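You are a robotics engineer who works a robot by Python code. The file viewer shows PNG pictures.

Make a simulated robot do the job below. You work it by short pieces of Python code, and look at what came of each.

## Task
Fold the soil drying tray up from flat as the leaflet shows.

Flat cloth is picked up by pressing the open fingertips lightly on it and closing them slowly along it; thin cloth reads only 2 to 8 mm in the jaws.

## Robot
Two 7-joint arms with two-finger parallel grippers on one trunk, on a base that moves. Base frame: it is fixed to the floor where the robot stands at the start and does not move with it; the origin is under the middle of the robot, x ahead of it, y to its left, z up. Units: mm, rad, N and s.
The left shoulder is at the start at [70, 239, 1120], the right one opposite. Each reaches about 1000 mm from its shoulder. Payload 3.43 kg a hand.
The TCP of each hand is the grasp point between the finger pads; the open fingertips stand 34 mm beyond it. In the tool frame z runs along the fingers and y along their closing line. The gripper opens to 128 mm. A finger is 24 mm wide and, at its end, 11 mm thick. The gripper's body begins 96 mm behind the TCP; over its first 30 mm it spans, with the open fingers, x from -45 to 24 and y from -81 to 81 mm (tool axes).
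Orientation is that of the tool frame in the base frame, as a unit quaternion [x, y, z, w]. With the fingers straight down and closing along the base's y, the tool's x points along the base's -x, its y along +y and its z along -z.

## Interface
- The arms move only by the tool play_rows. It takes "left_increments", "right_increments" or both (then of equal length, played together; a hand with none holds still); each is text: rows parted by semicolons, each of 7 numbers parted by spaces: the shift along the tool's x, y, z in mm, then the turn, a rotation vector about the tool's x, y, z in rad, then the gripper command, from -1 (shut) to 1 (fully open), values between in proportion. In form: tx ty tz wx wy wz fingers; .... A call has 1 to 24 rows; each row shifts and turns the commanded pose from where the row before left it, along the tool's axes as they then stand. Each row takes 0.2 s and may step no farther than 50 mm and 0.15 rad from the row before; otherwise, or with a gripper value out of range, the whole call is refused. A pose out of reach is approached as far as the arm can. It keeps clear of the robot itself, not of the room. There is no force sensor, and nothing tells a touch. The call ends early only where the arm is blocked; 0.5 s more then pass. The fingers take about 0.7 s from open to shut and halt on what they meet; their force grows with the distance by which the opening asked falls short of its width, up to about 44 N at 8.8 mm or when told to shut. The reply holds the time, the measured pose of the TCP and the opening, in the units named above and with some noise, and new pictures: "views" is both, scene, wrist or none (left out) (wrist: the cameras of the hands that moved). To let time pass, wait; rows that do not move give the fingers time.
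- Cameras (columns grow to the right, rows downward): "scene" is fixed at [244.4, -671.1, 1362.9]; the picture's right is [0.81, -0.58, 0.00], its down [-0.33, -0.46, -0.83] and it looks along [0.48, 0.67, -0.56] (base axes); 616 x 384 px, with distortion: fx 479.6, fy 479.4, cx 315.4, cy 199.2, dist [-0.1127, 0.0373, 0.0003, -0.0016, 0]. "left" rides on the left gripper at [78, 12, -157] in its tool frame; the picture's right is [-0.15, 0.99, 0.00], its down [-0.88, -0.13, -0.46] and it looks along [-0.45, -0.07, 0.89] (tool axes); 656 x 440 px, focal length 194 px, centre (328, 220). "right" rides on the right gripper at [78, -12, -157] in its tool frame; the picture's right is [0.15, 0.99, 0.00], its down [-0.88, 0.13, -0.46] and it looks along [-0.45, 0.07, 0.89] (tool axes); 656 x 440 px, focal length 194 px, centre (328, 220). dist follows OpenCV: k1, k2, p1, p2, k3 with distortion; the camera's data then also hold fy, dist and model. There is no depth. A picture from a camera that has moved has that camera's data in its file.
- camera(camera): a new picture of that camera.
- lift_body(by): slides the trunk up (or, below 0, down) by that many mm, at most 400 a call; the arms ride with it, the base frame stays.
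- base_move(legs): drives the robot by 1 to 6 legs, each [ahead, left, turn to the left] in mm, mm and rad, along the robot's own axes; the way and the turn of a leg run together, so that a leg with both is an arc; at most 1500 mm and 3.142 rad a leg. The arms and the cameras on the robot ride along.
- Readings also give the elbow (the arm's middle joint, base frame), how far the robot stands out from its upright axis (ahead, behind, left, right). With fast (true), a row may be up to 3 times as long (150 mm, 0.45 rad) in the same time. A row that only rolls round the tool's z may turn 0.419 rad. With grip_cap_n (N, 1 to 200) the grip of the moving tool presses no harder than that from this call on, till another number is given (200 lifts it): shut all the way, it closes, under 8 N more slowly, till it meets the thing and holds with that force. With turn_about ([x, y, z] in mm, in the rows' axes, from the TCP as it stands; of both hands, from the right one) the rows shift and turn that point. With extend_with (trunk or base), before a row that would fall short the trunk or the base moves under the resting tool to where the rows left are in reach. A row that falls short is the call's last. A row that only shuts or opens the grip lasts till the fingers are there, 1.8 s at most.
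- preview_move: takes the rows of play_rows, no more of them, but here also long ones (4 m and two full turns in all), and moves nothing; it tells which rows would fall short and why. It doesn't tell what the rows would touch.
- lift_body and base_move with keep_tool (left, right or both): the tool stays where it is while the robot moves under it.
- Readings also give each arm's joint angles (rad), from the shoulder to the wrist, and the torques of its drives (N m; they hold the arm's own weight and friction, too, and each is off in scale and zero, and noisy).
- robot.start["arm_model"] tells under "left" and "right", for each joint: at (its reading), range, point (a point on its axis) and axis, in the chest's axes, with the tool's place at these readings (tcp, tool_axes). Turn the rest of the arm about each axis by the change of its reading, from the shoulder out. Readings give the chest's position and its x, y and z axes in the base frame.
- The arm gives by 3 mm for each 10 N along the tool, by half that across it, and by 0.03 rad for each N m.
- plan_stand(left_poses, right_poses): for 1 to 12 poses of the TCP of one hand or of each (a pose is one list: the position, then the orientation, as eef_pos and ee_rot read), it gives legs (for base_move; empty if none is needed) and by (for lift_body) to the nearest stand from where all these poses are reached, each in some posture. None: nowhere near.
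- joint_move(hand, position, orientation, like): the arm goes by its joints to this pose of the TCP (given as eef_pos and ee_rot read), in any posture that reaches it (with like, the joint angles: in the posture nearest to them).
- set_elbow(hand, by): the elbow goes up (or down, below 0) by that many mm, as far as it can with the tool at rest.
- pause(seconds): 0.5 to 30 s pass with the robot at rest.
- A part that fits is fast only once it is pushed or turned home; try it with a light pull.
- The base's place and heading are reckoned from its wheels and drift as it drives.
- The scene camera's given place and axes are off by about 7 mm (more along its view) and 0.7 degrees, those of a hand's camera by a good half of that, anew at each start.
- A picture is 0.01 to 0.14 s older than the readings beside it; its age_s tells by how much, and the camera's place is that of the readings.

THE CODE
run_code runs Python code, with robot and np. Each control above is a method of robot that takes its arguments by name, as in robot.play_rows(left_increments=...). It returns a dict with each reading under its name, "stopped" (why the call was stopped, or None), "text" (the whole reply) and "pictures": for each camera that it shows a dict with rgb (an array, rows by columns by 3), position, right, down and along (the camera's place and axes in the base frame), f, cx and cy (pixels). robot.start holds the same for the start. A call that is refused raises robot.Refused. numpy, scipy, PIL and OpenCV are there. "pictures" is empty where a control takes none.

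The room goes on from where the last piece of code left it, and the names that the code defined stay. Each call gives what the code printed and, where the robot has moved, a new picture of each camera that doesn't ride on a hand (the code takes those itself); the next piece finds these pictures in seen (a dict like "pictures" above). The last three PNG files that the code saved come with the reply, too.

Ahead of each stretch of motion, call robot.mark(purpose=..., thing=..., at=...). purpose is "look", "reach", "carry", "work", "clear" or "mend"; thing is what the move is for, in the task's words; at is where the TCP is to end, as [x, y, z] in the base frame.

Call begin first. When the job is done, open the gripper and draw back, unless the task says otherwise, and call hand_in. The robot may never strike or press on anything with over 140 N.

Request:
begin()

```text
The code runs in /workdir/runs/start0.
clock: 0.0
left_eef_pos: [589.9, 40.0, 1095.7]
left_ee_rot: [0.0, 1.0, 0.0, 0.0]
left_finger_gap: 128.1
left_joint angles: [1.834, 0.319, -1.372, 1.566, -1.316, 1.847, -1.834]
left_joint torques: [27.38, -2.94, 11.36, -2.26, -0.09, -0.1, 0.23]
left_elbow: [470.6, 343.8, 1235.0]
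right_eef_pos: [438.5, -340.5, 1140.6]
right_ee_rot: [0.0, 1.0, 0.002, -0.001]
right_finger_gap: 128.0
right_joint angles: [-0.239, 2.304, 0.562, 2.059, -0.841, 1.426, -2.407]
right_joint torques: [10.78, 10.62, 5.94, -5.79, -0.05, -0.03, 0.16]
right_elbow: [165.8, -546.7, 1402.8]
trunk travel left (down, up): [-600.0, 340.0]
robot x, y, heading: [2.2, -0.0, 0.002]
stands out: [638.0, 299.0, 417.0, 636.0]
chest position: [4.6, -2.2, 1119.4]
chest axes: [[1.0, 0.0, -0.0036], [0.0, 1.0, 0.0011], [0.0036, -0.0011, 1.0]]
at 0 s; pictures: scene
```

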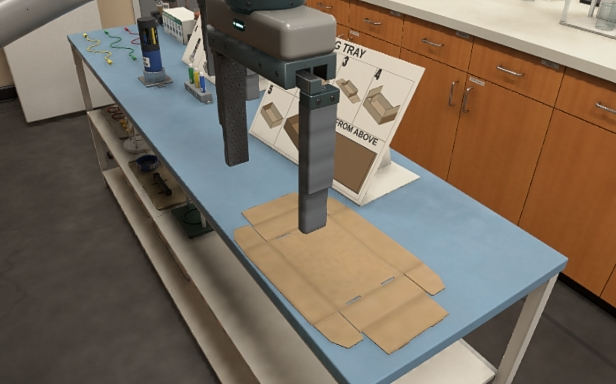

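```python
import numpy as np, cv2
from PIL import Image
print(robot.start.keys())
print(robot.start['arm_model'])
P={}
for c in ['scene','left','right']:
    r=robot.camera(camera=c)
    P[c]=r['pictures'][c]
    print({k:v for k,v in P[c].items() if k!='rgb'})
    Image.fromarray(P[c]['rgb']).resize((P[c]['rgb'].shape[1]*2,P[c]['rgb'].shape[0]*2),Image.LANCZOS).save(f'{c}0.png')
print(r['text'])
```

```text
dict_keys(['stopped', 'text', 'clock', 'left_eef_pos', 'left_ee_rot', 'left_finger_gap', 'left_joint angles', 'left_joint torques', 'left_elbow', 'right_eef_pos', 'right_ee_rot', 'right_finger_gap', 'right_joint angles', 'right_joint torques', 'right_elbow', 'trunk travel left (down, up)', 'robot x, y, heading', 'stands out', 'chest position', 'chest axes', 'pictures', 'arm_model'])
{'left': {'at': [1.83452, 0.31957, -1.37148, 1.56556, -1.31545, 1.84638, -1.83504], 'range': [[-1.15192, 2.96706], [-0.40143, 2.56563], [-2.56563, 2.56563], [0.03491, 2.51327], [-2.86234, 2.86234], [-2.00713, 2.00713], [-3.00197, 3.00197]], 'point': [[65.9, 164.5, 0.4], [65.9, 240.7, 0.3], [183.6, 281.1, 32.5], [466.2, 345.0, 116.5], [522.9, 255.5, 154.3], [580.0, 42.9, 217.1], [580.4, 42.9, 162.1]], 'axis': [[0.0, -1.0, 0.0011], [-0.2641, 0.0011, 0.9645], [-0.9156, -0.3145, -0.2504], [0.3189, -0.1891, -0.9287], [-0.2496, 0.9286, -0.2747], [0.9652, 0.2613, 0.0063], [-0.0068, 0.0011, 1.0]], 'slides': [False, False, False, False, False, False, False], 'tcp': [581.6, 42.7, -18.9], 'tool_axes': [[-1.0, -0.0001, -0.0068], [-0.0001, 1.0, -0.0011], [0.0068, -0.0011, -1.0]]}, 'right': {'at': [-0.23946, 2.30366, 0.56252, 2.05896, -0.8416, 1.42646, -2.40698], 'range': [[-1.15192, 2.96706], [-0.40143, 2.56563], [-2.56563, 2.56563], [0.03491, 2.51327], [-2.86234, 2.86234], [-2.00713, 2.00713], [-3.00197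, 3.00197]], 'point': [[65.9, -162.0, 0.8], [65.9, -238.2, 0.9], [86.0, -333.6, 84.6], [162.8, -544.7, 286.0], [260.5, -489.1, 292.5], [428.7, -337.3, 260.5], [429.0, -337.3, 205.5]], 'axis': [[0.0, -1.0, 0.0011], [-0.9723, 0.0003, 0.2337], [0.1563, -0.7426, 0.6512], [-0.3716, 0.5667, 0.7354], [0.7349, 0.6635, -0.1399], [-0.6706, 0.7418, -0.0045], [0.006, -0.0007, -1.0]], 'slides': [False, False, False, False, False, False, False], 'tcp': [430.1, -337.4, 24.5], 'tool_axes': [[-1.0, -0.0004, -0.006], [-0.0004, 1.0, -0.0007], [0.006, -0.0007, -1.0]]}}
{'position': array([ 244.4, -671.1, 1362.9]), 'right': array([ 0.8144, -0.5802,  0.    ]), 'down': array([-0.325 , -0.4561, -0.8285]), 'along': array([ 0.4807,  0.6747, -0.56  ]), 'f': 479.6, 'cx': 315.4, 'cy': 199.2, 'fy': 479.4, 'dist': array([-0.1127,  0.0373,  0.0003, -0.0016,  0.    ]), 'model': 'radial', 'age_s': 0.089}
{'position': array([ 512.4,   52.1, 1254.8]), 'right': array([0.1473, 0.989 , 0.0021]), 'down': array([ 0.8807, -0.1322,  0.455 ]), 'along': array([ 0.4502, -0.0652, -0.8905]), 'f': 193.5, 'cx': 328.0, 'cy': 220.0, 'age_s': 0.047}
{'position': array([ 360.9, -351.1, 1296.2]), 'right': array([-0.1462,  0.9893,  0.0013]), 'down': array([0.8811, 0.1296, 0.4548]), 'along': array([ 0.4497,  0.0676, -0.8906]), 'f': 193.5, 'cx': 328.0, 'cy': 220.0, 'age_s': 0.046}
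taken
at 0 s; pictures: scene0.png, left0.png, right0.png
```

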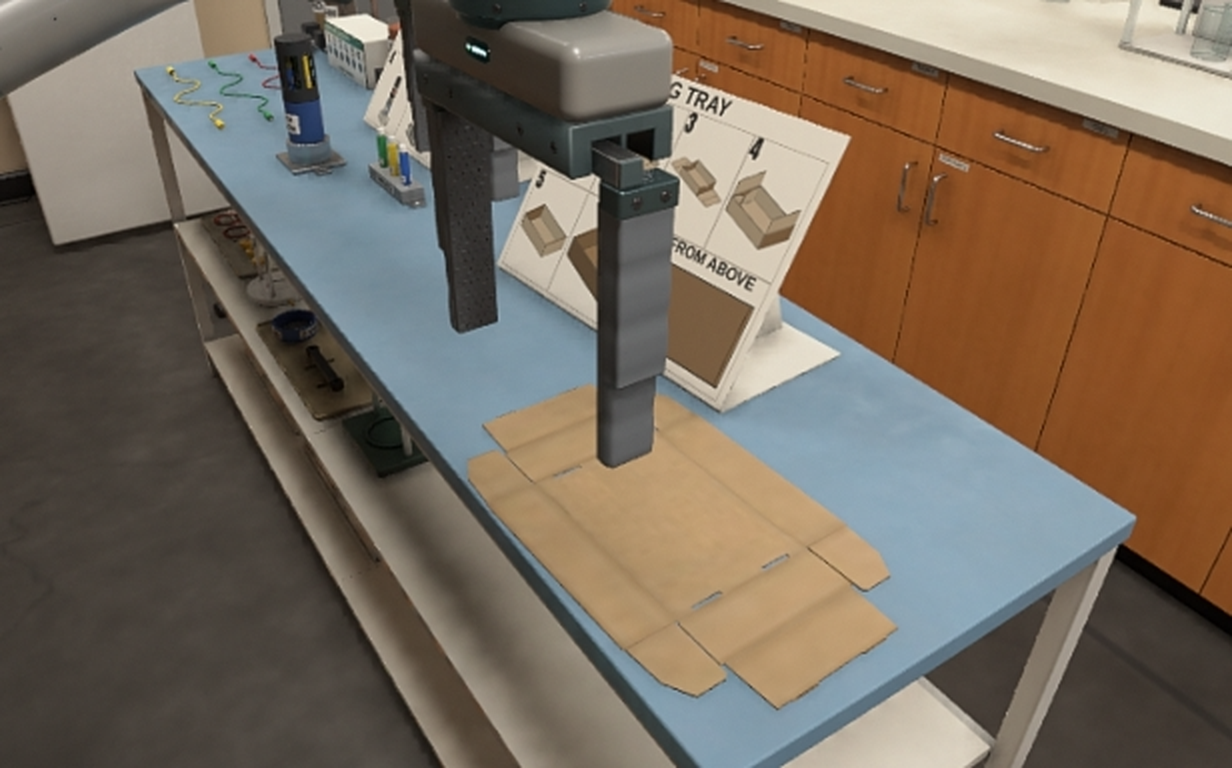

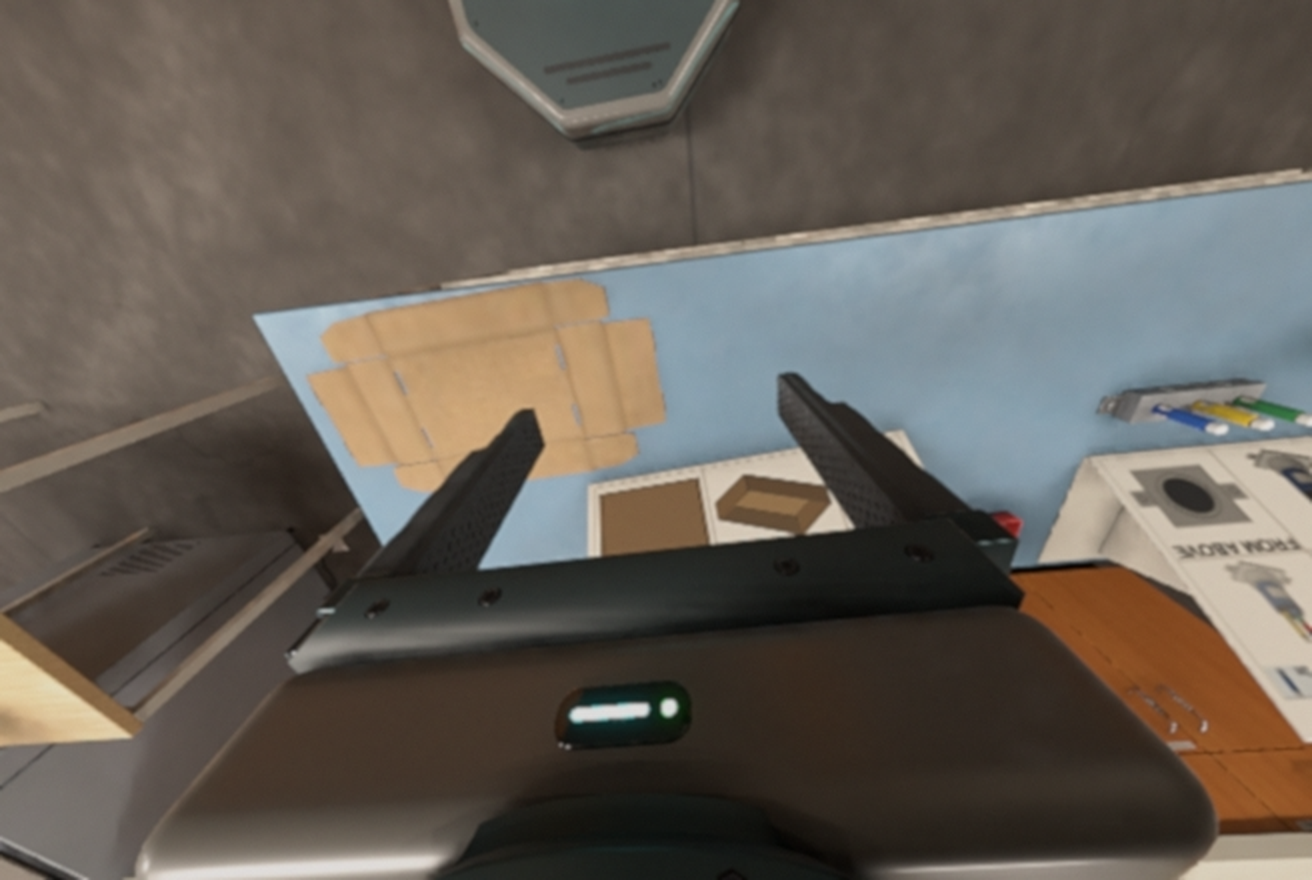

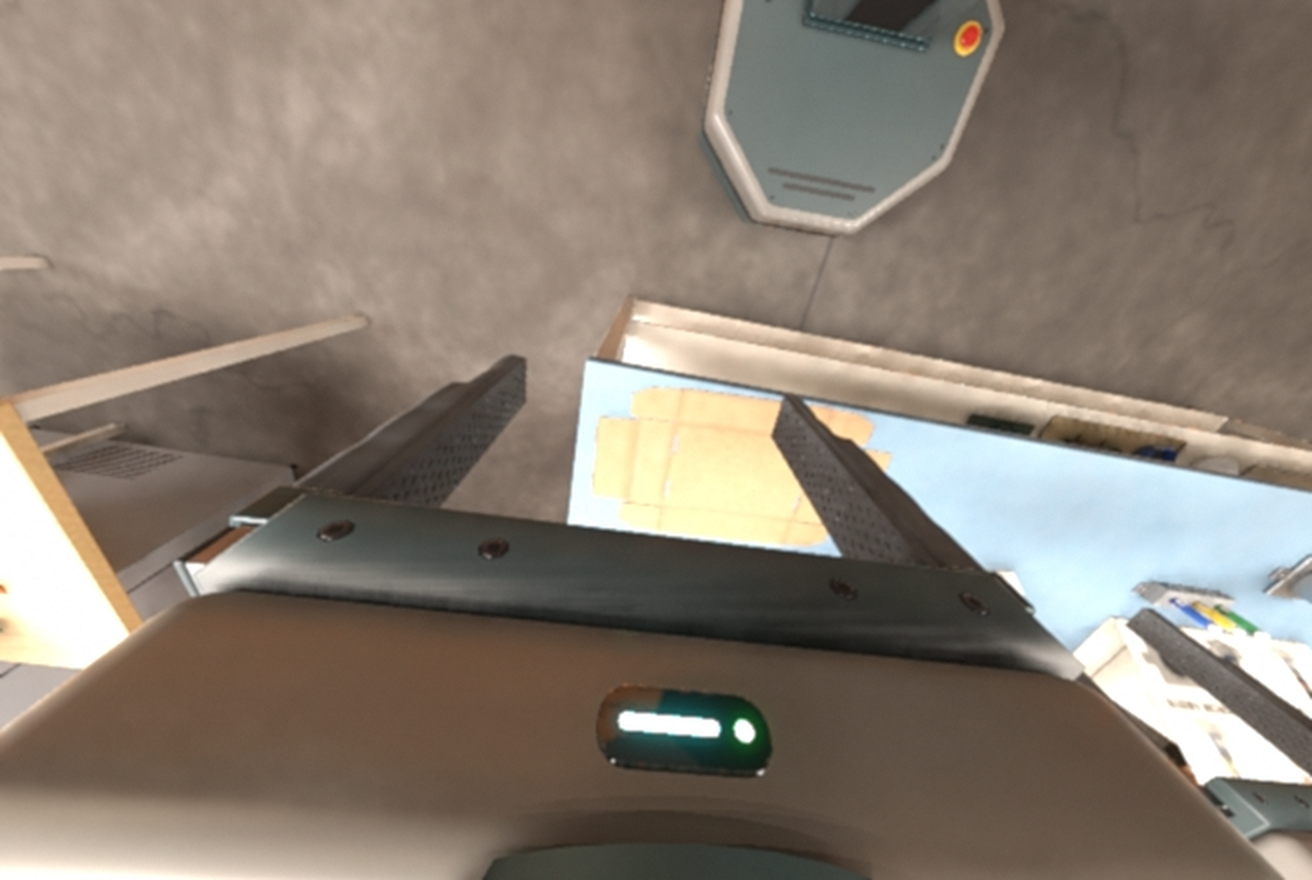

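```python
def crop(p,box,s,name,grid=None):
    im=Image.fromarray(p['rgb'] if isinstance(p,dict) else p).crop(box)
    im=im.resize((im.width*s,im.height*s),Image.BICUBIC)
    a=np.array(im)
    if grid:
        for x in range((box[0]//grid+1)*grid,box[2],grid):
            X=int((x-box[0]+0.5)*s); cv2.line(a,(X,0),(X,12),(255,0,0),1); cv2.putText(a,str(x),(X-12,24),0,0.4,(255,0,0),1)
        for y in range((box[1]//grid+1)*grid,box[3],grid):
            Y=int((y-box[1]+0.5)*s); cv2.line(a,(0,Y),(12,Y),(255,0,0),1); cv2.putText(a,str(y),(14,Y+4),0,0.4,(255,0,0),1)
    Image.fromarray(a).save(name)
crop(P['scene'],(220,180,460,370),6,'a.png',20)
crop(P['left'],(140,120,360,260),6,'b.png',20)
crop(P['scene'],(240,20,440,210),6,'c.png',20)
```

```text
at 0 s; pictures: a.png, b.png, c.png
```

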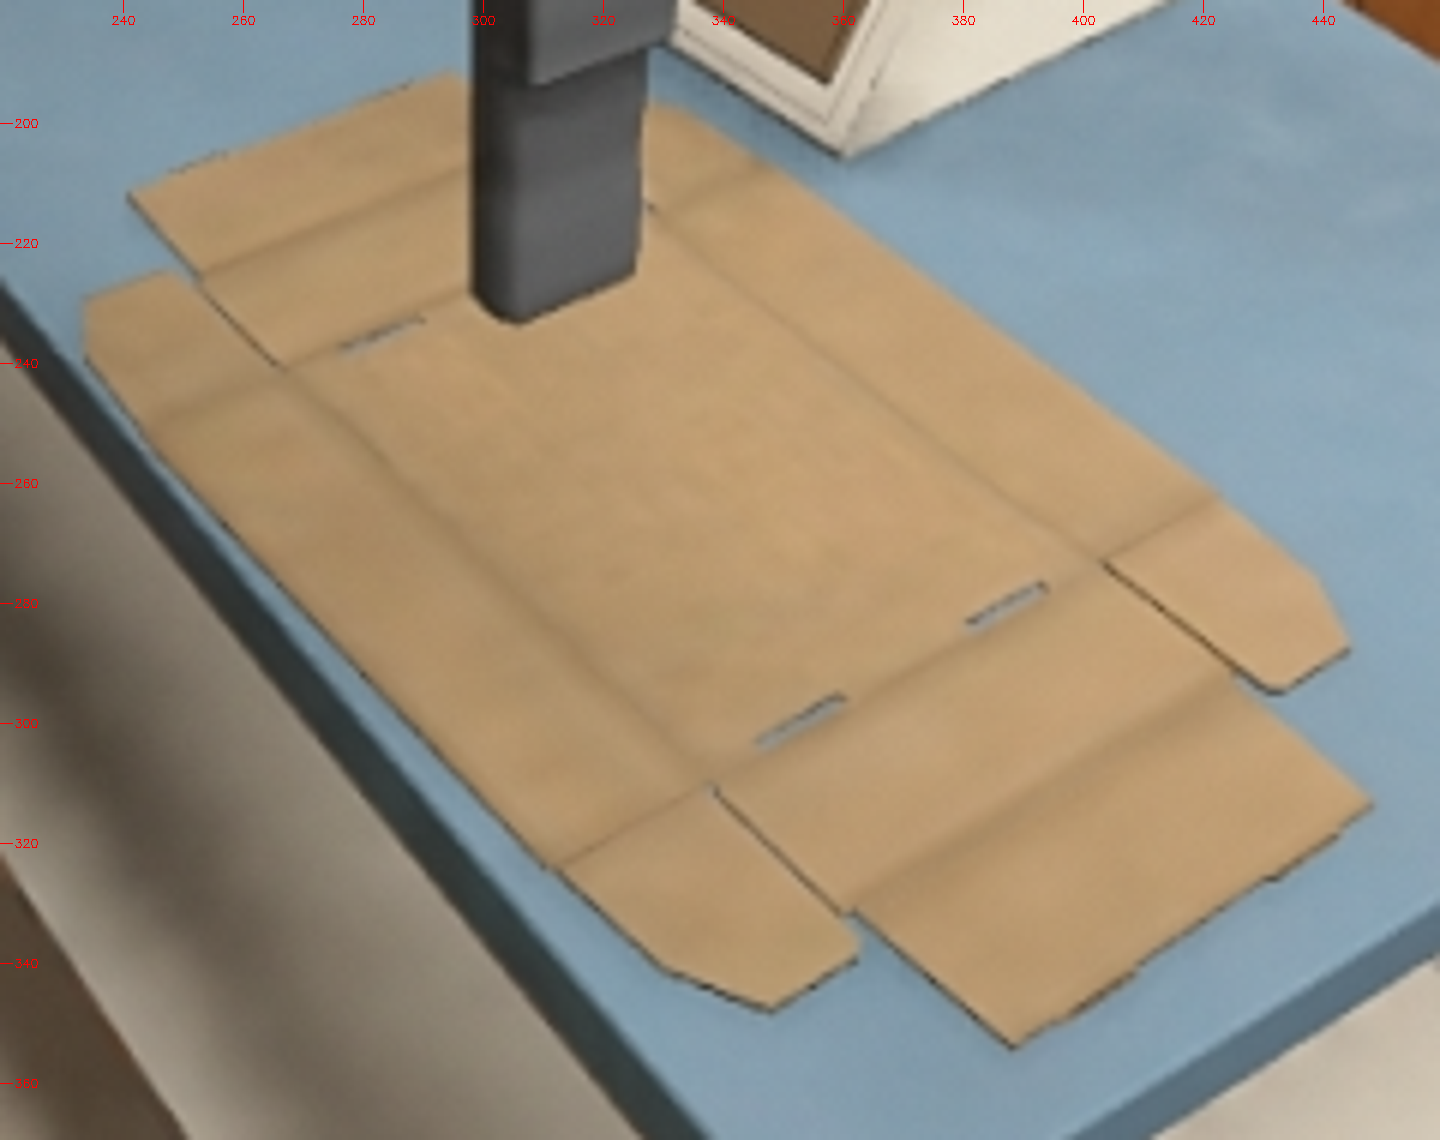

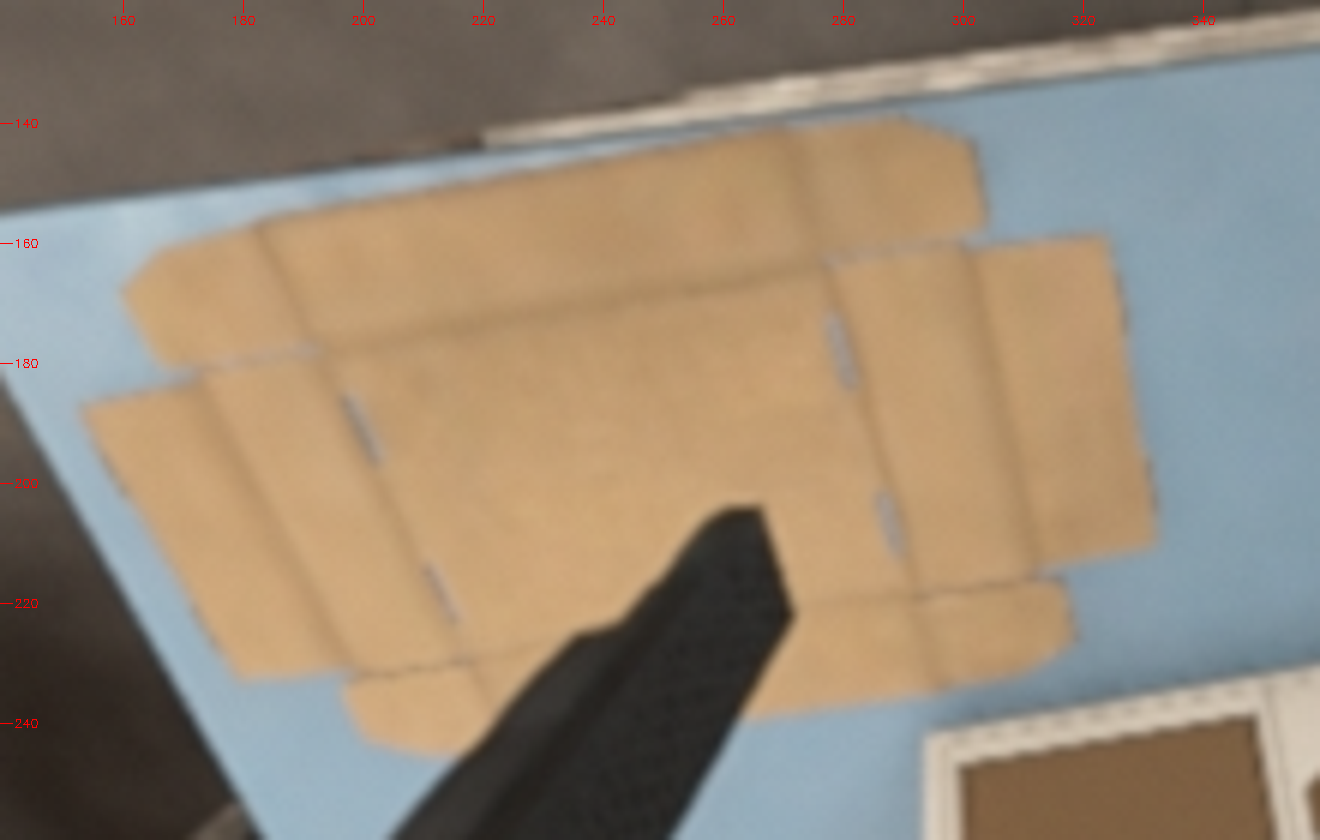

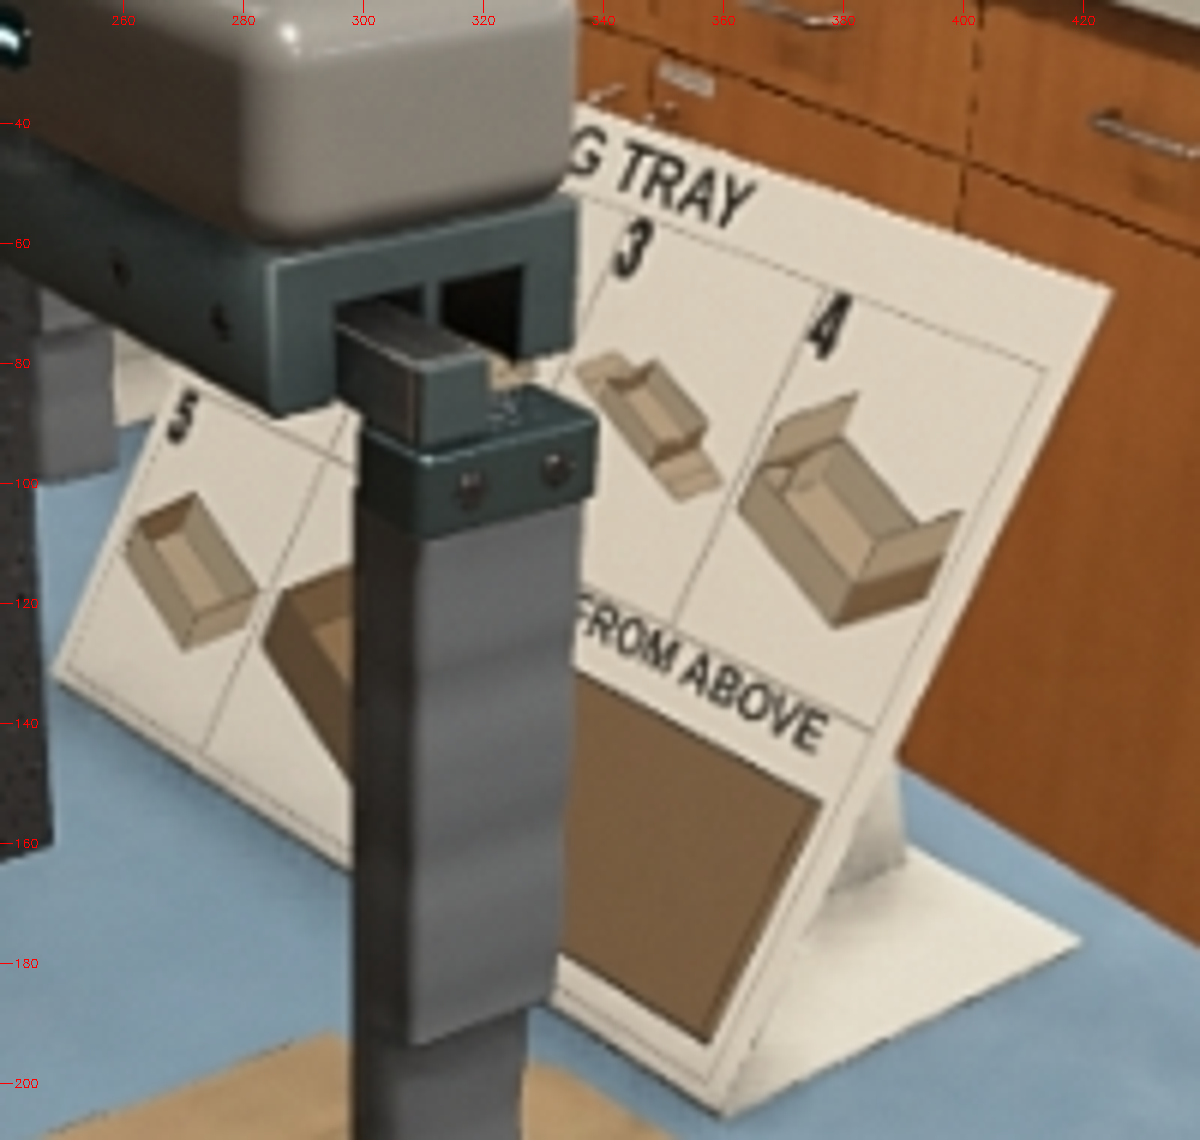

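```python
from scipy.spatial.transform import Rotation as Rot
def ray(p,uv):
    u,v=uv
    if 'dist' in p:
        K=np.array([[p['f'],0,p['cx']],[0,p.get('fy',p['f']),p['cy']],[0,0,1]])
        xy=cv2.undistortPoints(np.array([[[u,v]]],float),K,np.array(p['dist'],float))[0,0]
    else:
        xy=[(u-p['cx'])/p['f'],(v-p['cy'])/p['f']]
    d=xy[0]*np.array(p['right'])+xy[1]*np.array(p['down'])+np.array(p['along'])
    return np.array(p['position'],float),d/np.linalg.norm(d)
def proj(p,X):
    X=np.atleast_2d(np.array(X,float))-p['position']
    c=np.stack([X@p['right'],X@p['down'],X@p['along']],1)
    x=c[:,0]/c[:,2];y=c[:,1]/c[:,2]
    if 'dist' in p:
        k1,k2,p1,p2,k3=p['dist'];r2=x*x+y*y;rad=1+k1*r2+k2*r2**2+k3*r2**3
        x,y=x*rad+2*p1*x*y+p2*(r2+2*x*x),y*rad+p1*(r2+2*y*y)+2*p2*x*y
    return np.stack([x*p['f']+p['cx'],y*p.get('fy',p['f'])+p['cy']],1)
def tri(*obs):
    A=np.zeros((3,3));b=np.zeros(3);rs=[ray(p,uv) for p,uv in obs]
    for o,d in rs:
        M=np.eye(3)-np.outer(d,d);A+=M;b+=M@o
    X=np.linalg.solve(A,b)
    return X,[round(float(np.linalg.norm(np.cross(X-o,d))),1) for o,d in rs]
def onz(p,uv,z):
    o,d=ray(p,uv);return o+d*(z-o[2])/d[2]
S=lambda x,y:(220+x/6-0.5,180+y/6-0.5)
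L=lambda x,y:(140+x/6-0.5,120+y/6-0.5)
pairs={'innerR_near':(S(1013,1047),L(80,408)),'innerR_far':(S(1374,803),L(243,680)),
'base_nearR':(S(712,788),L(322,353)),'base_farR':(S(1101,560),L(470,660)),'base_nearL':(S(283,369),L(824,260)),
'innerL_near':(S(127,194),L(1108,235)),'innerL_far':(S(448,71),L(1158,542)),
'wall_nearR':(S(552,868),L(256,222)),'ear_nearL_tip':(S(83,300),L(974,143)),'ear_nearR_tip':(S(772,1010),L(121,292)),
'slotR1':(S(802,721),L(364,428)),'slotR2':(S(1008,605),L(444,594)),'slotL1':(S(381,334),L(841,350)),
'leaflet_corner':(S(845,158),L(925,735))}
np.set_printoptions(precision=1,suppress=True)
for k,(a,b) in pairs.items():
    print(k,*tri((P['scene'],a),(P['left'],b)))
```

```text
innerR_near [ 585.6 -379.4  805.7] [5.4, 5.4]
innerR_far [ 713.6 -377.   805.7] [4.8, 4.8]
base_nearR [ 578.  -273.1  807. ] [6.1, 6.1]
base_farR [ 717.1 -270.2  809.5] [4.7, 4.7]
base_nearL [571.4 -69.3 814.2] [6.1, 6.1]
innerL_near [576.4  36.2 816. ] [7.5, 7.5]
innerL_far [700.7  36.9 817.7] [6.1, 6.1]
wall_nearR [ 527.9 -273.2  809.1] [6.3, 6.3]
ear_nearL_tip [538.6  -5.6 814.9] [7.6, 7.6]
ear_nearR_tip [ 545.4 -338.1  806.8] [5.4, 5.4]
slotR1 [ 609.6 -269.4  809. ] [5.1, 5.1]
slotR2 [ 684.3 -268.1  809.1] [5.3, 5.3]
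slotL1 [604.9 -71.7 814.4] [6.1, 6.1]
leaflet_corner [781.4 -80.1 814.7] [5.1, 5.1]
at 0 s; pictures: none, as the robot has not moved
```

```python
from scipy.optimize import least_squares
AM=robot.start['arm_model']
def fk_chest(hand,q,allp=False):
    m=AM[hand];R=np.eye(3);t=np.zeros(3);pts=[]
    for i in range(7):
        ax=np.array(m['axis'][i]);ax/=np.linalg.norm(ax);p=np.array(m['point'][i])
        pts.append(R@p+t)
        Ri=Rot.from_rotvec(ax*(q[i]-m['at'][i])).as_matrix()
        t=R@(p-Ri@p)+t;R=R@Ri
    T=R@np.array(m['tcp'])+t;RR=R@np.array(m['tool_axes']).T
    return (T,RR,pts) if allp else (T,RR)
def ik(hand,pos,R,chest,q0,w=2.0):
    m=AM[hand];rg=np.array(m['range']);lo=rg[:,0]+0.03;hi=rg[:,1]-0.03
    def f(q):
        T,RR=fk_chest(hand,q)
        return np.r_[T+chest-pos,300*Rot.from_matrix(RR@R.T).as_rotvec(),w*(q-q0)]
    s=least_squares(f,np.clip(q0,lo+1e-3,hi-1e-3),bounds=(lo,hi))
    e=f(s.x);return s.x,np.linalg.norm(e[:3]),np.linalg.norm(e[3:6])/300
R0=np.array([[-1,0,0],[0,1,0],[0,0,-1.]])
def Rx(a):return Rot.from_euler('x',a,degrees=True).as_matrix()
def Ry(a):return Rot.from_euler('y',a,degrees=True).as_matrix()
def Rz(a):return Rot.from_euler('z',a,degrees=True).as_matrix()
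np.set_printoptions(precision=2,suppress=True,linewidth=160)
q0={h:np.array(AM[h]['at']) for h in AM}
for chest in [np.array([0,0,1120.]),np.array([60,-170,1120.]),np.array([80,-170,1220.])]:
  print('chest',chest)
  for h in ['left','right']:
    for yaw in [90,-90,0]:
      for nm,Rt in [('v',np.eye(3)),('lean+x',Ry(28)),('lean-x',Ry(-28)),('lean out',Rx(-30 if h=='left' else 30))]:
        R=Rt@Rz(yaw)@R0
        q=q0[h].copy()
        # follow a path
        p0=np.array(robot.start[h+'_eef_pos'])-np.array([0,0,1120])+chest;p1=np.array([645,-170,850.])
        rv=Rot.from_matrix(R@R0.T).as_rotvec()
        for s in np.linspace(0.2,1,5):
            q,e,er=ik(h,p0+(p1-p0)*s,Rot.from_rotvec(rv*s).as_matrix()@R0,chest,q)
        print(h,yaw,nm,q,round(e,1),round(er,3),(fk_chest(h,q,True)[2][3]+chest).round())
```

```text
chest [   0.    0. 1120.]
left 90 v [ 1.54 -0.2  -1.63  0.95 -1.57  1.51 -0.42] 0.0 0.0 [ 479.  124. 1106.]
left 90 lean+x [ 1.48 -0.37 -1.57  0.36 -1.3   1.8  -0.8 ] 26.1 0.066 [ 452.   55. 1088.]
left 90 lean-x [ 1.46 -0.1  -1.61  1.42 -2.16  1.51 -0.02] 0.0 0.0 [ 486.  164. 1075.]
left 90 lean out [ 1.4   0.09 -1.48  1.29 -1.55  1.12 -0.43] 0.0 0.0 [ 490.  248. 1050.]
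left -90 v [ 1.73 -0.11 -1.92  1.45 -1.57  1.18 -2.97] 53.4 0.276 [ 485.  165. 1178.]
left -90 lean+x [ 1.34 -0.07 -1.28  1.28 -1.57  1.76 -2.97] 110.5 0.428 [ 482.  178. 1034.]
left -90 lean-x [ 1.87 -0.23 -2.15  1.42 -1.7   1.02 -2.97] 0.1 0.001 [ 464.  116. 1224.]
left -90 lean out [ 1.83  0.04 -2.16  1.61 -1.57  0.44 -2.97] 34.7 0.215 [ 485.  232. 1213.]
left 0 v [ 1.52 -0.2  -1.59  0.95 -1.61  1.54 -1.99] 0.0 0.0 [ 479.  124. 1099.]
left 0 lean+x [ 1.48 -0.37 -1.57  0.36 -1.3   1.8  -2.37] 26.1 0.066 [ 452.   55. 1088.]
left 0 lean-x [ 1.55 -0.11 -1.72  1.42 -2.06  1.43 -1.54] 0.0 0.0 [ 488.  161. 1106.]
left 0 lean out [ 1.35  0.09 -1.4   1.29 -1.61  1.18 -2.  ] 0.0 0.0 [ 487.  246. 1033.]
right 90 v [-1.12  2.54  0.79  2.1  -1.86  0.85 -2.97] 68.6 0.37 [ 405. -463. 1260.]
right 90 lean+x [-1.12  2.54  0.88  2.1  -1.5   0.96 -2.97] 122.8 0.666 [ 405. -461. 1263.]
right 90 lean-x [-1.12  2.54  0.78  2.09 -2.15  0.85 -2.97] 30.7 0.077 [ 405. -463. 1260.]
right 90 lean out [-1.07  2.54  0.49  2.   -1.99  0.09 -2.97] 49.9 0.321 [ 396. -470. 1270.]
right -90 v [-1.12  2.54  0.85  1.8  -1.29  0.95 -0.58] 54.4 0.119 [ 405. -462. 1262.]
right -90 lean+x [-1.12  2.54  0.82  1.64 -0.87  1.2  -0.87] 102.3 0.256 [ 405. -462. 1261.]
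right -90 lean-x [-1.12  2.54  0.8   2.05 -2.04  0.85  0.05] 30.3 0.057 [ 405. -463. 1260.]
right -90 lean out [-1.12  2.54  0.65  1.67 -0.54  0.62 -1.28] 18.2 0.031 [ 404. -466. 1256.]
right 0 v [-1.12  2.54  0.85  1.8  -1.29  0.95 -2.15] 54.4 0.119 [ 405. -462. 1262.]
right 0 lean+x [-1.12  2.54  0.82  1.64 -0.87  1.2  -2.44] 102.3 0.256 [ 405. -462. 1261.]
right 0 lean-x [-1.12  2.54  0.8   2.05 -2.04  0.85 -1.52] 30.3 0.057 [ 405. -463. 1260.]
right 0 lean out [-1.12  2.54  0.65  1.67 -0.54  0.62 -2.85] 18.2 0.031 [ 404. -466. 1256.]
chest [  60. -170. 1120.]
left 90 v [ 1.53  0.27 -1.62  1.64 -1.61  1.52 -0.2 ] 0.0 0.0 [ 547.  153. 1104.]
left 90 lean+x [ 1.52  0.14 -1.67  1.16 -1.16  1.72 -0.54] 0.0 0.0 [ 554.   99. 1096.]
left 90 lean-x [ 1.4   0.3  -1.55  1.99 -2.22  1.66  0.08] 0.0 0.0 [ 538.  168. 1050.]
left 90 lean out [ 1.36  0.52 -1.45  1.78 -1.57  1.13 -0.37] 0.0 0.0 [ 506.  256. 1043.]
left -90 v [ 1.84  0.2  -2.04  1.86 -1.57  1.11 -2.97] 34.4 0.186 [ 540.  128. 1221.]
left -90 lean+x [ 1.22  0.19 -1.15  1.61 -1.5   1.98 -2.97] 86.9 0.314 [532. 123. 990.]
left -90 lean-x [ 1.61  0.28 -1.79  1.99 -2.11  1.45 -2.93] 0.0 0.0 [ 546.  160. 1129.]
left -90 lean out [ 2.07  0.22 -2.54  1.97 -1.63  0.11 -2.97] 25.2 0.155 [ 509.  147. 1299.]
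left 0 v [ 1.5   0.27 -1.57  1.64 -1.64  1.56 -1.77] 0.0 0.0 [ 547.  153. 1092.]
left 0 lean+x [ 1.44  0.14 -1.51  1.16 -1.28  1.81 -2.08] 0.0 0.0 [ 551.   99. 1067.]
left 0 lean-x [ 1.51  0.3  -1.68  1.99 -2.16  1.55 -1.42] 0.0 0.0 [ 544.  166. 1092.]
left 0 lean out [ 1.29  0.51 -1.36  1.78 -1.61  1.2  -1.94] 0.0 0.0 [ 502.  253. 1022.]
right 90 v [-1.12  2.54  0.98  2.21 -1.71  0.84 -2.97] 130.5 0.36 [ 464. -630. 1265.]
right 90 lean+x [-1.12  2.54  1.02  2.19 -1.35  0.88 -2.97] 157.7 0.597 [ 464. -629. 1267.]
right 90 lean-x [-1.12  2.54  0.96  2.24 -2.05  0.87 -2.95] 123.9 0.24 [ 465. -630. 1265.]
right 90 lean out [-1.12  2.54  0.82  2.16 -1.8   0.35 -2.97] 85.3 0.231 [ 465. -633. 1261.]
right -90 v [-1.12  2.54  0.99  2.06 -1.4   0.87 -0.25] 132.2 0.269 [ 464. -630. 1266.]
right -90 lean+x [-1.12  2.54  0.96  1.91 -0.89  1.01 -0.57] 160.7 0.371 [ 465. -630. 1265.]
right -90 lean-x [-1.12  2.54  0.96  2.24 -2.05  0.87  0.19] 123.9 0.24 [ 465. -630. 1265.]
right -90 lean out [-1.12  2.54  0.84  2.01 -1.1   0.44 -0.56] 88.3 0.109 [ 465. -632. 1262.]
right 0 v [-1.12  2.54  0.99  2.06 -1.4   0.87 -1.82] 132.2 0.269 [ 464. -630. 1266.]
right 0 lean+x [-1.12  2.54  0.96  1.91 -0.89  1.01 -2.14] 160.7 0.371 [ 465. -630. 1265.]
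right 0 lean-x [-1.12  2.54  0.96  2.24 -2.05  0.87 -1.38] 123.9 0.24 [ 465. -630. 1265.]
right 0 lean out [-1.12  2.54  0.84  2.01 -1.1   0.44 -2.14] 88.3 0.109 [ 465. -632. 1262.]
chest [  80. -170. 1220.]
left 90 v [ 1.36  0.27 -1.65  1.65 -1.78  1.46 -0.17] 0.0 0.0 [ 558.  154. 1131.]
left 90 lean+x [ 1.37  0.14 -1.7   1.17 -1.27  1.61 -0.55] 0.0 0.0 [ 566.   99. 1134.]
left 90 lean-x [ 1.19  0.31 -1.6   1.97 -2.44  1.63  0.08] 0.0 0.0 [ 535.  168. 1066.]
left 90 lean out [ 1.18  0.52 -1.48  1.77 -1.73  1.05 -0.39] 0.0 0.0 [ 506.  256. 1077.]
left -90 v [ 1.85  0.05 -2.36  1.81 -1.57  0.77 -2.97] 21.4 0.126 [ 565.   71. 1317.]
left -90 lean+x [ 1.26  0.24 -1.48  1.67 -1.57  1.66 -2.97] 83.6 0.365 [ 550.  142. 1095.]
left -90 lean-x [ 1.49  0.25 -1.95  1.97 -2.29  1.37 -2.81] 0.0 0.0 [ 566.  146. 1174.]
left -90 lean out [ 1.86  0.22 -2.54  1.87 -1.75  0.11 -2.97] 13.5 0.085 [ 558.  145. 1318.]
left 0 v [ 1.36  0.27 -1.65  1.65 -1.78  1.45 -1.74] 0.0 0.0 [ 558.  153. 1132.]
left 0 lean+x [ 1.31  0.15 -1.58  1.17 -1.37  1.69 -2.1 ] 0.0 0.0 [ 560.  101. 1111.]
left 0 lean-x [ 1.35  0.29 -1.78  1.97 -2.36  1.5  -1.36] 0.0 0.0 [ 555.  161. 1123.]
left 0 lean out [ 1.16  0.52 -1.44  1.77 -1.74  1.07 -1.96] 0.0 0.0 [ 503.  255. 1069.]
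right 90 v [-1.12  2.54  0.78  2.23 -1.83  0.66 -2.97] 169.1 0.344 [ 485. -633. 1360.]
right 90 lean+x [-1.12  2.54  0.81  2.25 -1.53  0.68 -2.97] 187.1 0.593 [ 485. -633. 1361.]
right 90 lean-x [-1.12  2.54  0.76  2.27 -2.24  0.73 -2.81] 168.5 0.274 [ 485. -634. 1359.]
right 90 lean out [-1.12  2.54  0.64  2.17 -1.91  0.21 -2.97] 137.7 0.182 [ 484. -636. 1356.]
right -90 v [-1.12  2.54  0.81  2.13 -1.54  0.68 -0.18] 171.4 0.287 [ 485. -633. 1361.]
right -90 lean+x [-1.12  2.54  0.79  2.   -0.96  0.82 -0.59] 194.8 0.393 [ 485. -633. 1360.]
right -90 lean-x [-1.12  2.54  0.76  2.27 -2.24  0.73  0.33] 168.5 0.274 [ 485. -634. 1359.]
right -90 lean out [-1.12  2.54  0.66  2.09 -1.23  0.26 -0.52] 140.0 0.111 [ 484. -636. 1357.]
right 0 v [-1.12  2.54  0.81  2.13 -1.54  0.68 -1.75] 171.4 0.287 [ 485. -633. 1361.]
right 0 lean+x [-1.12  2.54  0.79  2.   -0.96  0.82 -2.16] 194.8 0.393 [ 485. -633. 1360.]
right 0 lean-x [-1.12  2.54  0.76  2.27 -2.24  0.73 -1.24] 168.5 0.274 [ 485. -634. 1359.]
right 0 lean out [-1.12  2.54  0.66  2.09 -1.23  0.26 -2.09] 140.0 0.111 [ 484. -636. 1357.]
at 0 s; pictures: none, as the robot has not moved
```

```python
def segdist(p1,q1,p2,q2,n=25):
    a=p1+np.linspace(0,1,n)[:,None]*(q1-p1);b=p2+np.linspace(0,1,2*n)[:,None]*(q2-p2)
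    return np.linalg.norm(a[:,None]-b[None],axis=2).min()
cam=np.array(P['scene']['position'])
def report(h,pos,R,chest,qs):
    q=np.array(qs,float)
    for i in range(4): q,e,er=ik(h,np.array(pos,float),R,chest,q,w=3)
    pts=[p+chest for p in fk_chest(h,q,True)[2]]
    d=min(min(segdist(pts[1],pts[3],cam,np.array(t)),segdist(pts[3],pts[5],cam,np.array(t))) for t in [(645,-170,830),(575,-272,830),(715,-272,830),(575,-70,830)])
    return q,round(e,1),pts[3].round(),round(d)
for chest in [np.array([80,-120,1120.]),np.array([80,-120,1270.]),np.array([100,-120,1370.]),np.array([100,-170,1370.])]:
  print('chest',chest)
  for h,qs in [('right',[1.5,0.4,1.7,1.6,1.6,1.4,1.7]),('right',[1.5,0.4,1.7,1.6,-1.5,-1.4,-1.4]),('left',[1.5,0.4,-1.7,1.6,-1.6,1.4,-1.7])]:
    s=-1 if h=='left' else 1
    for nm,pos,R in [('v yaw0',[645,-170-s*100,850],R0),('hold',[645,-170-s*50,840],Rx(s*30)@Rz(-s*90)@R0),('lean in',[645,-170-s*170,870],Rx(-s*25)@R0)]:
        print(h,nm,*report(h,pos,R,chest,qs))
```

```text
chest [  80. -120. 1120.]
right v yaw0 [ 2.06 -0.37  2.54  1.69  1.12  1.06  2.22] 90.3 [ 515. -220. 1291.] 152
right hold [ 1.99 -0.37  2.54  2.08  1.74  1.37  2.97] 79.0 [ 528. -220. 1261.] 22
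right lean in [ 2.07 -0.37  2.54  1.6   0.67  0.88  2.6 ] 107.9 [ 514. -220. 1295.] 153
right v yaw0 [ 2.06 -0.37  2.54  1.69 -2.02 -1.06 -0.92] 90.3 [ 515. -220. 1291.] 152
right hold [ 1.99 -0.37  2.54  1.77 -1.66 -1.35  0.38] 54.6 [ 527. -220. 1263.] 104
right lean in [ 2.07 -0.37  2.54  1.6  -2.48 -0.88 -0.54] 107.8 [ 514. -220. 1295.] 153
left v yaw0 [ 1.58  0.39 -1.68  1.79 -1.58  1.46 -1.75] 0.0 [ 554.  254. 1122.] 231
left hold [ 1.37  0.54 -1.51  1.84 -1.59  1.08 -0.31] 0.0 [ 523.  313. 1048.] 228
left lean in [ 1.69  0.3  -1.84  1.74 -1.56  1.76 -1.72] 0.0 [ 562.  218. 1163.] 219
chest [  80. -120. 1270.]
right v yaw0 [ 1.75 -0.37  2.54  1.54  1.3   0.91  2.18] 80.6 [ 550. -220. 1318.] 151
right hold [ 1.67 -0.37  2.54  1.85  1.92  1.31  2.97] 64.1 [ 552. -220. 1287.] 37
right lean in [ 1.75 -0.37  2.54  1.43  0.71  0.73  2.72] 100.3 [ 550. -220. 1318.] 182
right v yaw0 [ 1.75 -0.37  2.54  1.54 -1.84 -0.91 -0.96] 80.6 [ 550. -220. 1318.] 152
right hold [ 1.68 -0.37  2.54  1.61 -1.47 -1.24  0.3 ] 40.9 [ 552. -220. 1290.] 99
right lean in [ 1.75 -0.37  2.54  1.43 -2.43 -0.73 -0.42] 100.3 [ 550. -220. 1318.] 182
left v yaw0 [ 1.38  0.35 -1.81  1.67 -1.79  1.3  -1.77] 0.0 [ 550.  239. 1184.] 231
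left hold [ 1.1   0.5  -1.51  1.69 -1.78  0.98 -0.45] 0.0 [ 496.  297. 1095.] 228
left lean in [ 1.47  0.26 -1.96  1.63 -1.76  1.6  -1.71] 0.0 [ 565.  200. 1219.] 219
chest [ 100. -120. 1370.]
right v yaw0 [ 1.54 -0.37  2.54  1.44  1.42  0.8   2.14] 72.7 [ 571. -220. 1334.] 145
right hold [ 1.47 -0.37  2.54  1.7   2.04  1.24  2.97] 51.2 [ 567. -220. 1305.] 43
right lean in [ 1.53 -0.37  2.54  1.3   0.69  0.62  2.85] 93.6 [ 571. -220. 1330.] 174
right v yaw0 [ 1.54 -0.37  2.54  1.44 -1.72 -0.8  -1.  ] 72.6 [ 571. -220. 1334.] 145
right hold [ 1.48 -0.37  2.54  1.5  -1.34 -1.15  0.24] 29.9 [ 568. -220. 1310.] 94
right lean in [ 1.53 -0.37  2.54  1.3  -2.45 -0.62 -0.29] 93.6 [ 571. -220. 1330.] 174
left v yaw0 [ 1.23  0.32 -1.88  1.58 -1.92  1.18 -1.76] 0.0 [ 556.  226. 1224.] 231
left hold [ 0.93  0.46 -1.5   1.56 -1.88  0.89 -0.55] 0.0 [ 486.  283. 1134.] 228
left lean in [ 1.32  0.22 -2.03  1.53 -1.88  1.5  -1.69] 0.0 [ 574.  184. 1253.] 219
chest [ 100. -170. 1370.]
right v yaw0 [ 1.49 -0.37  2.54  1.23  1.25  0.87  2.4 ] 96.4 [ 568. -270. 1312.] 166
right hold [ 1.43 -0.37  2.54  1.64  2.04  1.28  2.97] 78.8 [ 565. -270. 1290.] 56
right lean in [ 1.48 -0.37  2.54  1.12  0.61  0.79  2.97] 113.2 [ 568. -270. 1310.] 191
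right v yaw0 [ 1.49 -0.37  2.54  1.23 -1.89 -0.87 -0.74] 96.4 [ 568. -270. 1312.] 166
right hold [ 1.44 -0.37  2.54  1.36 -1.39 -1.17  0.36] 55.5 [ 565. -270. 1292.] 109
right lean in [ 1.38 -0.37  2.54  0.84 -2.79 -0.99  0.16] 112.3 [ 560. -270. 1270.] 188
left v yaw0 [ 1.24  0.42 -1.88  1.64 -1.93  1.16 -1.81] 0.0 [ 544.  219. 1230.] 231
left hold [ 0.95  0.56 -1.54  1.6  -1.81  0.85 -0.62] 0.0 [ 476.  271. 1151.] 228
left lean in [ 1.33  0.32 -2.04  1.6  -1.92  1.48 -1.71] 0.0 [ 567.  179. 1259.] 219
at 0 s; pictures: none, as the robot has not moved
```

```python
def axes_at(h,q):
    m=AM[h];R=np.eye(3);out=[]
    for i in range(7):
        ax=np.array(m['axis'][i]);ax/=np.linalg.norm(ax);out.append(R@ax);R=R@Rot.from_rotvec(ax*(q[i]-m['at'][i])).as_matrix()
    return np.array(out)
for h in AM:
    T,R,pts=fk_chest(h,np.zeros(7),True);print(h,T,'\n',R,'\n',np.c_[np.array(pts),axes_at(h,np.zeros(7))])
rng=np.random.default_rng(0)
chest=np.array([80,-170,1120.]);rg=np.array(AM['right']['range'])
sols=[]
for i in range(40):
    q=rng.uniform(rg[:,0],rg[:,1])
    for k in range(3): q,e,er=ik('right',np.array([645,-270,850.]),R0,chest,q,w=2)
    if e<1 and er<0.01: print(q,(fk_chest('right',q,True)[2][3]+chest).round())
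```

```text
left [   69.57   239.66 -1000.66] 
 [[-1. -0.  0.]
 [-0.  1. -0.]
 [-0. -0. -1.]] 
 [[  65.9   164.5     0.4     0.     -1.      0.  ]
 [  65.88  240.7     0.32    1.      0.      0.  ]
 [  66.36  240.54 -128.22   -0.      0.      1.  ]
 [ 100.13  240.2  -427.99    0.     -1.      0.  ]
 [  67.84  240.18 -535.74   -0.      0.      1.  ]
 [  68.74  239.97 -764.66    0.     -1.      0.  ]
 [  68.98  239.87 -819.66   -0.      0.      1.  ]]
right [   69.58  -239.15 -1000.13] 
 [[-1.  0.  0.]
 [ 0.  1. -0.]
 [-0. -0. -1.]] 
 [[  65.9  -162.      0.8     0.     -1.      0.  ]
 [  65.9  -238.2     0.9    -1.      0.     -0.  ]
 [  66.37 -238.36 -127.59    0.     -0.     -1.  ]
 [ 100.11 -238.61 -427.4    -0.     -1.      0.  ]
 [  67.93 -238.7  -535.3     0.     -0.     -1.  ]
 [  68.73 -238.89 -764.12   -0.     -1.      0.  ]
 [  68.93 -239.   -819.12    0.     -0.     -1.  ]]
[ 2.14  0.18 -2.54  1.85  2.12 -0.71  1.11] [ 517. -467. 1329.]
[ 1.39  0.5  -1.42  1.85 -1.7   1.67 -1.82] [ 531. -587. 1057.]
[ 1.86  0.43 -2.08  1.85 -1.4   1.14 -1.83] [ 535. -560. 1222.]
[ 1.12  0.42 -1.05  1.85  1.24 -1.98  1.25] [ 516. -557.  963.]
[ 1.12  0.42 -1.05  1.85  1.24 -1.98  1.25] [ 516. -557.  963.]
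[ 1.12  0.42 -1.05  1.85  1.24 -1.98  1.25] [ 516. -557.  963.]
[ 1.12  0.42 -1.05  1.85  1.24 -1.98  1.25] [ 516. -557.  963.]
[ 1.37  0.5  -1.4   1.85 -1.71  1.69 -1.82] [ 531. -586. 1051.]
[ 1.12  0.42 -1.05  1.85  1.24 -1.98  1.25] [ 516. -557.  963.]
[ 1.67  0.49 -1.81  1.85  1.61 -1.36  1.34] [ 537. -583. 1154.]
[ 1.44  0.51 -1.5   1.85  1.47 -1.61  1.33] [ 533. -589. 1075.]
[ 1.8   0.46 -1.99  1.85 -1.45  1.22 -1.82] [ 536. -570. 1199.]
at 0 s; pictures: none, as the robot has not moved
```

```python
for chest in [np.array([80,-120,1120.]),np.array([80,-170,1270.]),np.array([100,-120,1370.]),np.array([100,-170,1370.])]:
  print('chest',chest)
  for h,qs in [('right',[1.4,0.4,-1.8,1.6,-1.6,1.4,-1.7]),('left',[1.4,0.4,-1.8,1.6,-1.6,1.4,-1.7])]:
    s=-1 if h=='left' else 1
    for nm,pos,R in [('v yaw0',[645,-170-s*100,850],R0),('hold',[645,-170-s*50,840],Rx(s*30)@Rz(-s*90)@R0),('lean in',[645,-170-s*170,870],Rx(-s*25)@R0)]:
        print(h,nm,*report(h,pos,R,chest,qs))
print('other table foot',onz(P['right'],(182,160),0),onz(P['right'],(22,131),0),onz(P['right'],(148,233),0))
print('table corner',tri((P['left'],(126.5,157)),(P['right'],(293,179))))
for uv in [(126.5,157),(328,128),(600,95)]: print('edge',onz(P['left'],uv,810))
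print('shelf',onz(P['right'],(317,149),150),onz(P['right'],(317,149),0))
for uv in [(378,112),(425,117),(354,68),(470,85)]: print('base',onz(P['right'],uv,150))
```

```text
chest [  80. -120. 1120.]
right v yaw0 [ 1.6   0.62 -1.71  1.88 -1.58  1.45 -1.87] 0.0 [ 514. -579. 1127.] 12
right hold [ 1.43  0.76 -1.59  1.89 -1.46  1.02 -0.51] 0.0 [ 476. -629. 1075.] 57
right lean in [ 1.72  0.53 -1.88  1.86 -1.62  1.73 -1.83] 0.0 [ 529. -546. 1169.] 8
left v yaw0 [ 1.59  0.39 -1.69  1.79 -1.58  1.45 -1.75] 0.0 [ 555.  253. 1125.] 231
left hold [ 1.38  0.54 -1.53  1.84 -1.58  1.06 -0.31] 0.0 [ 524.  314. 1052.] 228
left lean in [ 1.7   0.3  -1.85  1.74 -1.55  1.75 -1.72] 0.0 [ 562.  218. 1166.] 219
chest [  80. -170. 1270.]
right v yaw0 [ 1.39  0.46 -1.83  1.73 -1.79  1.27 -1.82] 0.0 [ 535. -572. 1193.] 23
right hold [ 1.13  0.61 -1.56  1.72 -1.7   0.93 -0.53] 0.0 [ 482. -626. 1116.] 13
right lean in [ 1.49  0.36 -1.99  1.7  -1.79  1.57 -1.75] 0.0 [ 555. -533. 1228.] 49
left v yaw0 [ 1.39  0.46 -1.83  1.73 -1.79  1.27 -1.82] 0.0 [ 536.  232. 1192.] 231
left hold [ 1.13  0.6  -1.56  1.72 -1.71  0.93 -0.52] 0.0 [ 483.  287. 1115.] 228
left lean in [ 1.49  0.36 -1.99  1.7  -1.78  1.57 -1.74] 0.0 [ 555.  193. 1227.] 219
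chest [ 100. -120. 1370.]
right v yaw0 [ 1.25  0.53 -1.91  1.68 -1.93  1.13 -1.86] 0.0 [ 529. -547. 1241.] 97
right hold [ 0.99  0.66 -1.6   1.61 -1.71  0.79 -0.71] 0.0 [ 466. -594. 1174.] 22
right lean in [ 1.35  0.42 -2.07  1.65 -1.94  1.44 -1.75] 0.0 [ 555. -508. 1269.] 127
left v yaw0 [ 1.24  0.32 -1.89  1.58 -1.91  1.17 -1.76] 0.0 [ 558.  224. 1227.] 231
left hold [ 0.94  0.46 -1.52  1.56 -1.87  0.87 -0.54] 0.0 [ 489.  283. 1138.] 228
left lean in [ 1.33  0.21 -2.04  1.53 -1.87  1.49 -1.69] 0.0 [ 575.  183. 1256.] 219
chest [ 100. -170. 1370.]
right v yaw0 [ 1.25  0.43 -1.9   1.64 -1.92  1.15 -1.81] 0.0 [ 545. -557. 1234.] 86
right hold [ 0.96  0.57 -1.56  1.6  -1.8   0.83 -0.62] 0.0 [ 478. -610. 1156.] 13
right lean in [ 1.34  0.32 -2.05  1.6  -1.91  1.47 -1.71] 0.0 [ 567. -516. 1263.] 112
left v yaw0 [ 1.25  0.42 -1.9   1.64 -1.92  1.15 -1.8 ] 0.0 [ 546.  218. 1233.] 231
left hold [ 0.96  0.56 -1.56  1.6  -1.8   0.83 -0.61] 0.0 [ 479.  271. 1154.] 228
left lean in [ 1.34  0.32 -2.05  1.6  -1.91  1.47 -1.71] 0.0 [ 568.  177. 1262.] 219
other table foot [  720.91 -1253.68    -0.  ] [  685.16 -2182.14     0.  ] [ 1331.48 -1621.29     0.  ]
table corner (array([ 514.47, -424.36,  781.77]), [2.8, 2.8])
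edge [ 516.7 -397.5  810. ]
edge [525.05  51.16 810.  ]
edge [545.65 583.09 810.  ]
shelf [ 506.91 -390.33  150.  ] [ 526.01 -395.46    0.  ]
base [280.9  -99.74 150.  ]
base [267.14 149.63 150.  ]
base [ 120.14 -260.41  150.  ]
base [102.3  316.69 150.  ]
at 0 s; pictures: none, as the robot has not moved
```

```python
LOG=[];PICS=[]
def quat(R):return [float(v) for v in Rot.from_matrix(R).as_quat()]
def pose(r,h):return np.array(r[h+'_eef_pos'],float),Rot.from_quat(r[h+'_ee_rot']).as_matrix()
def show(r,hs=('left','right')):
    print('t',r['clock'],'stopped',r['stopped'])
    for h in hs:
        p,R=pose(r,h);print(h,p,'zaxis',R[:,2].round(3),'gap',r[h+'_finger_gap'],'q',r[h+'_joint angles'],'tau',r[h+'_joint torques'],'elbow',r[h+'_elbow'])
    print('base',r['robot x, y, heading'],'chest',r['chest position'])
Rready=Rx(30)@Rz(-90)@R0
robot.mark(purpose='reach',thing='soil drying tray',at=[570,-260,1000])
r=robot.joint_move(hand='right',position=[570,-260,1000],orientation=quat(Rready),like=[1.7,0.8,-1.8,1.9,-1.3,0.9,-0.4])
show(r)
def snap(cams=('left','right','scene'),tag='',s=2,save=True):
    out={}
    for c in cams:
        p=robot.camera(camera=c)['pictures'][c];out[c]=p;PICS.append((tag,c,p))
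        if save: Image.fromarray(p['rgb']).resize((p['rgb'].shape[1]*s,p['rgb'].shape[0]*s),Image.BICUBIC).save(f'{c}_{tag}.png')
    return out
P1=snap(('right','scene'),'1')
```

```text
t 6.9 stopped None
left [ 589.5   40.1 1095.8] zaxis [ 0.  0. -1.] gap 128.1 q [1.84, 0.321, -1.379, 1.569, -1.311, 1.841, -1.834] tau [27.3, -2.74, 11.06, -2.6, -0.15, -0.11, 0.19] elbow [468.3, 343.7, 1238.6]
right [ 569.3 -259.7 1001.2] zaxis [-0.    0.51 -0.86] gap 128.0 q [1.785, 1.044, -1.628, 1.834, -1.058, 1.292, -0.817] tau [17.69, -2.82, 8.54, -0.92, 0.26, -0.69, 0.17] elbow [308.6, -591.8, 1172.7]
base [2.2, -0.0, 0.002] chest [5.4, -1.3, 1120.1]
at 7 s; pictures: scene, right_1.png, scene_1.png
```

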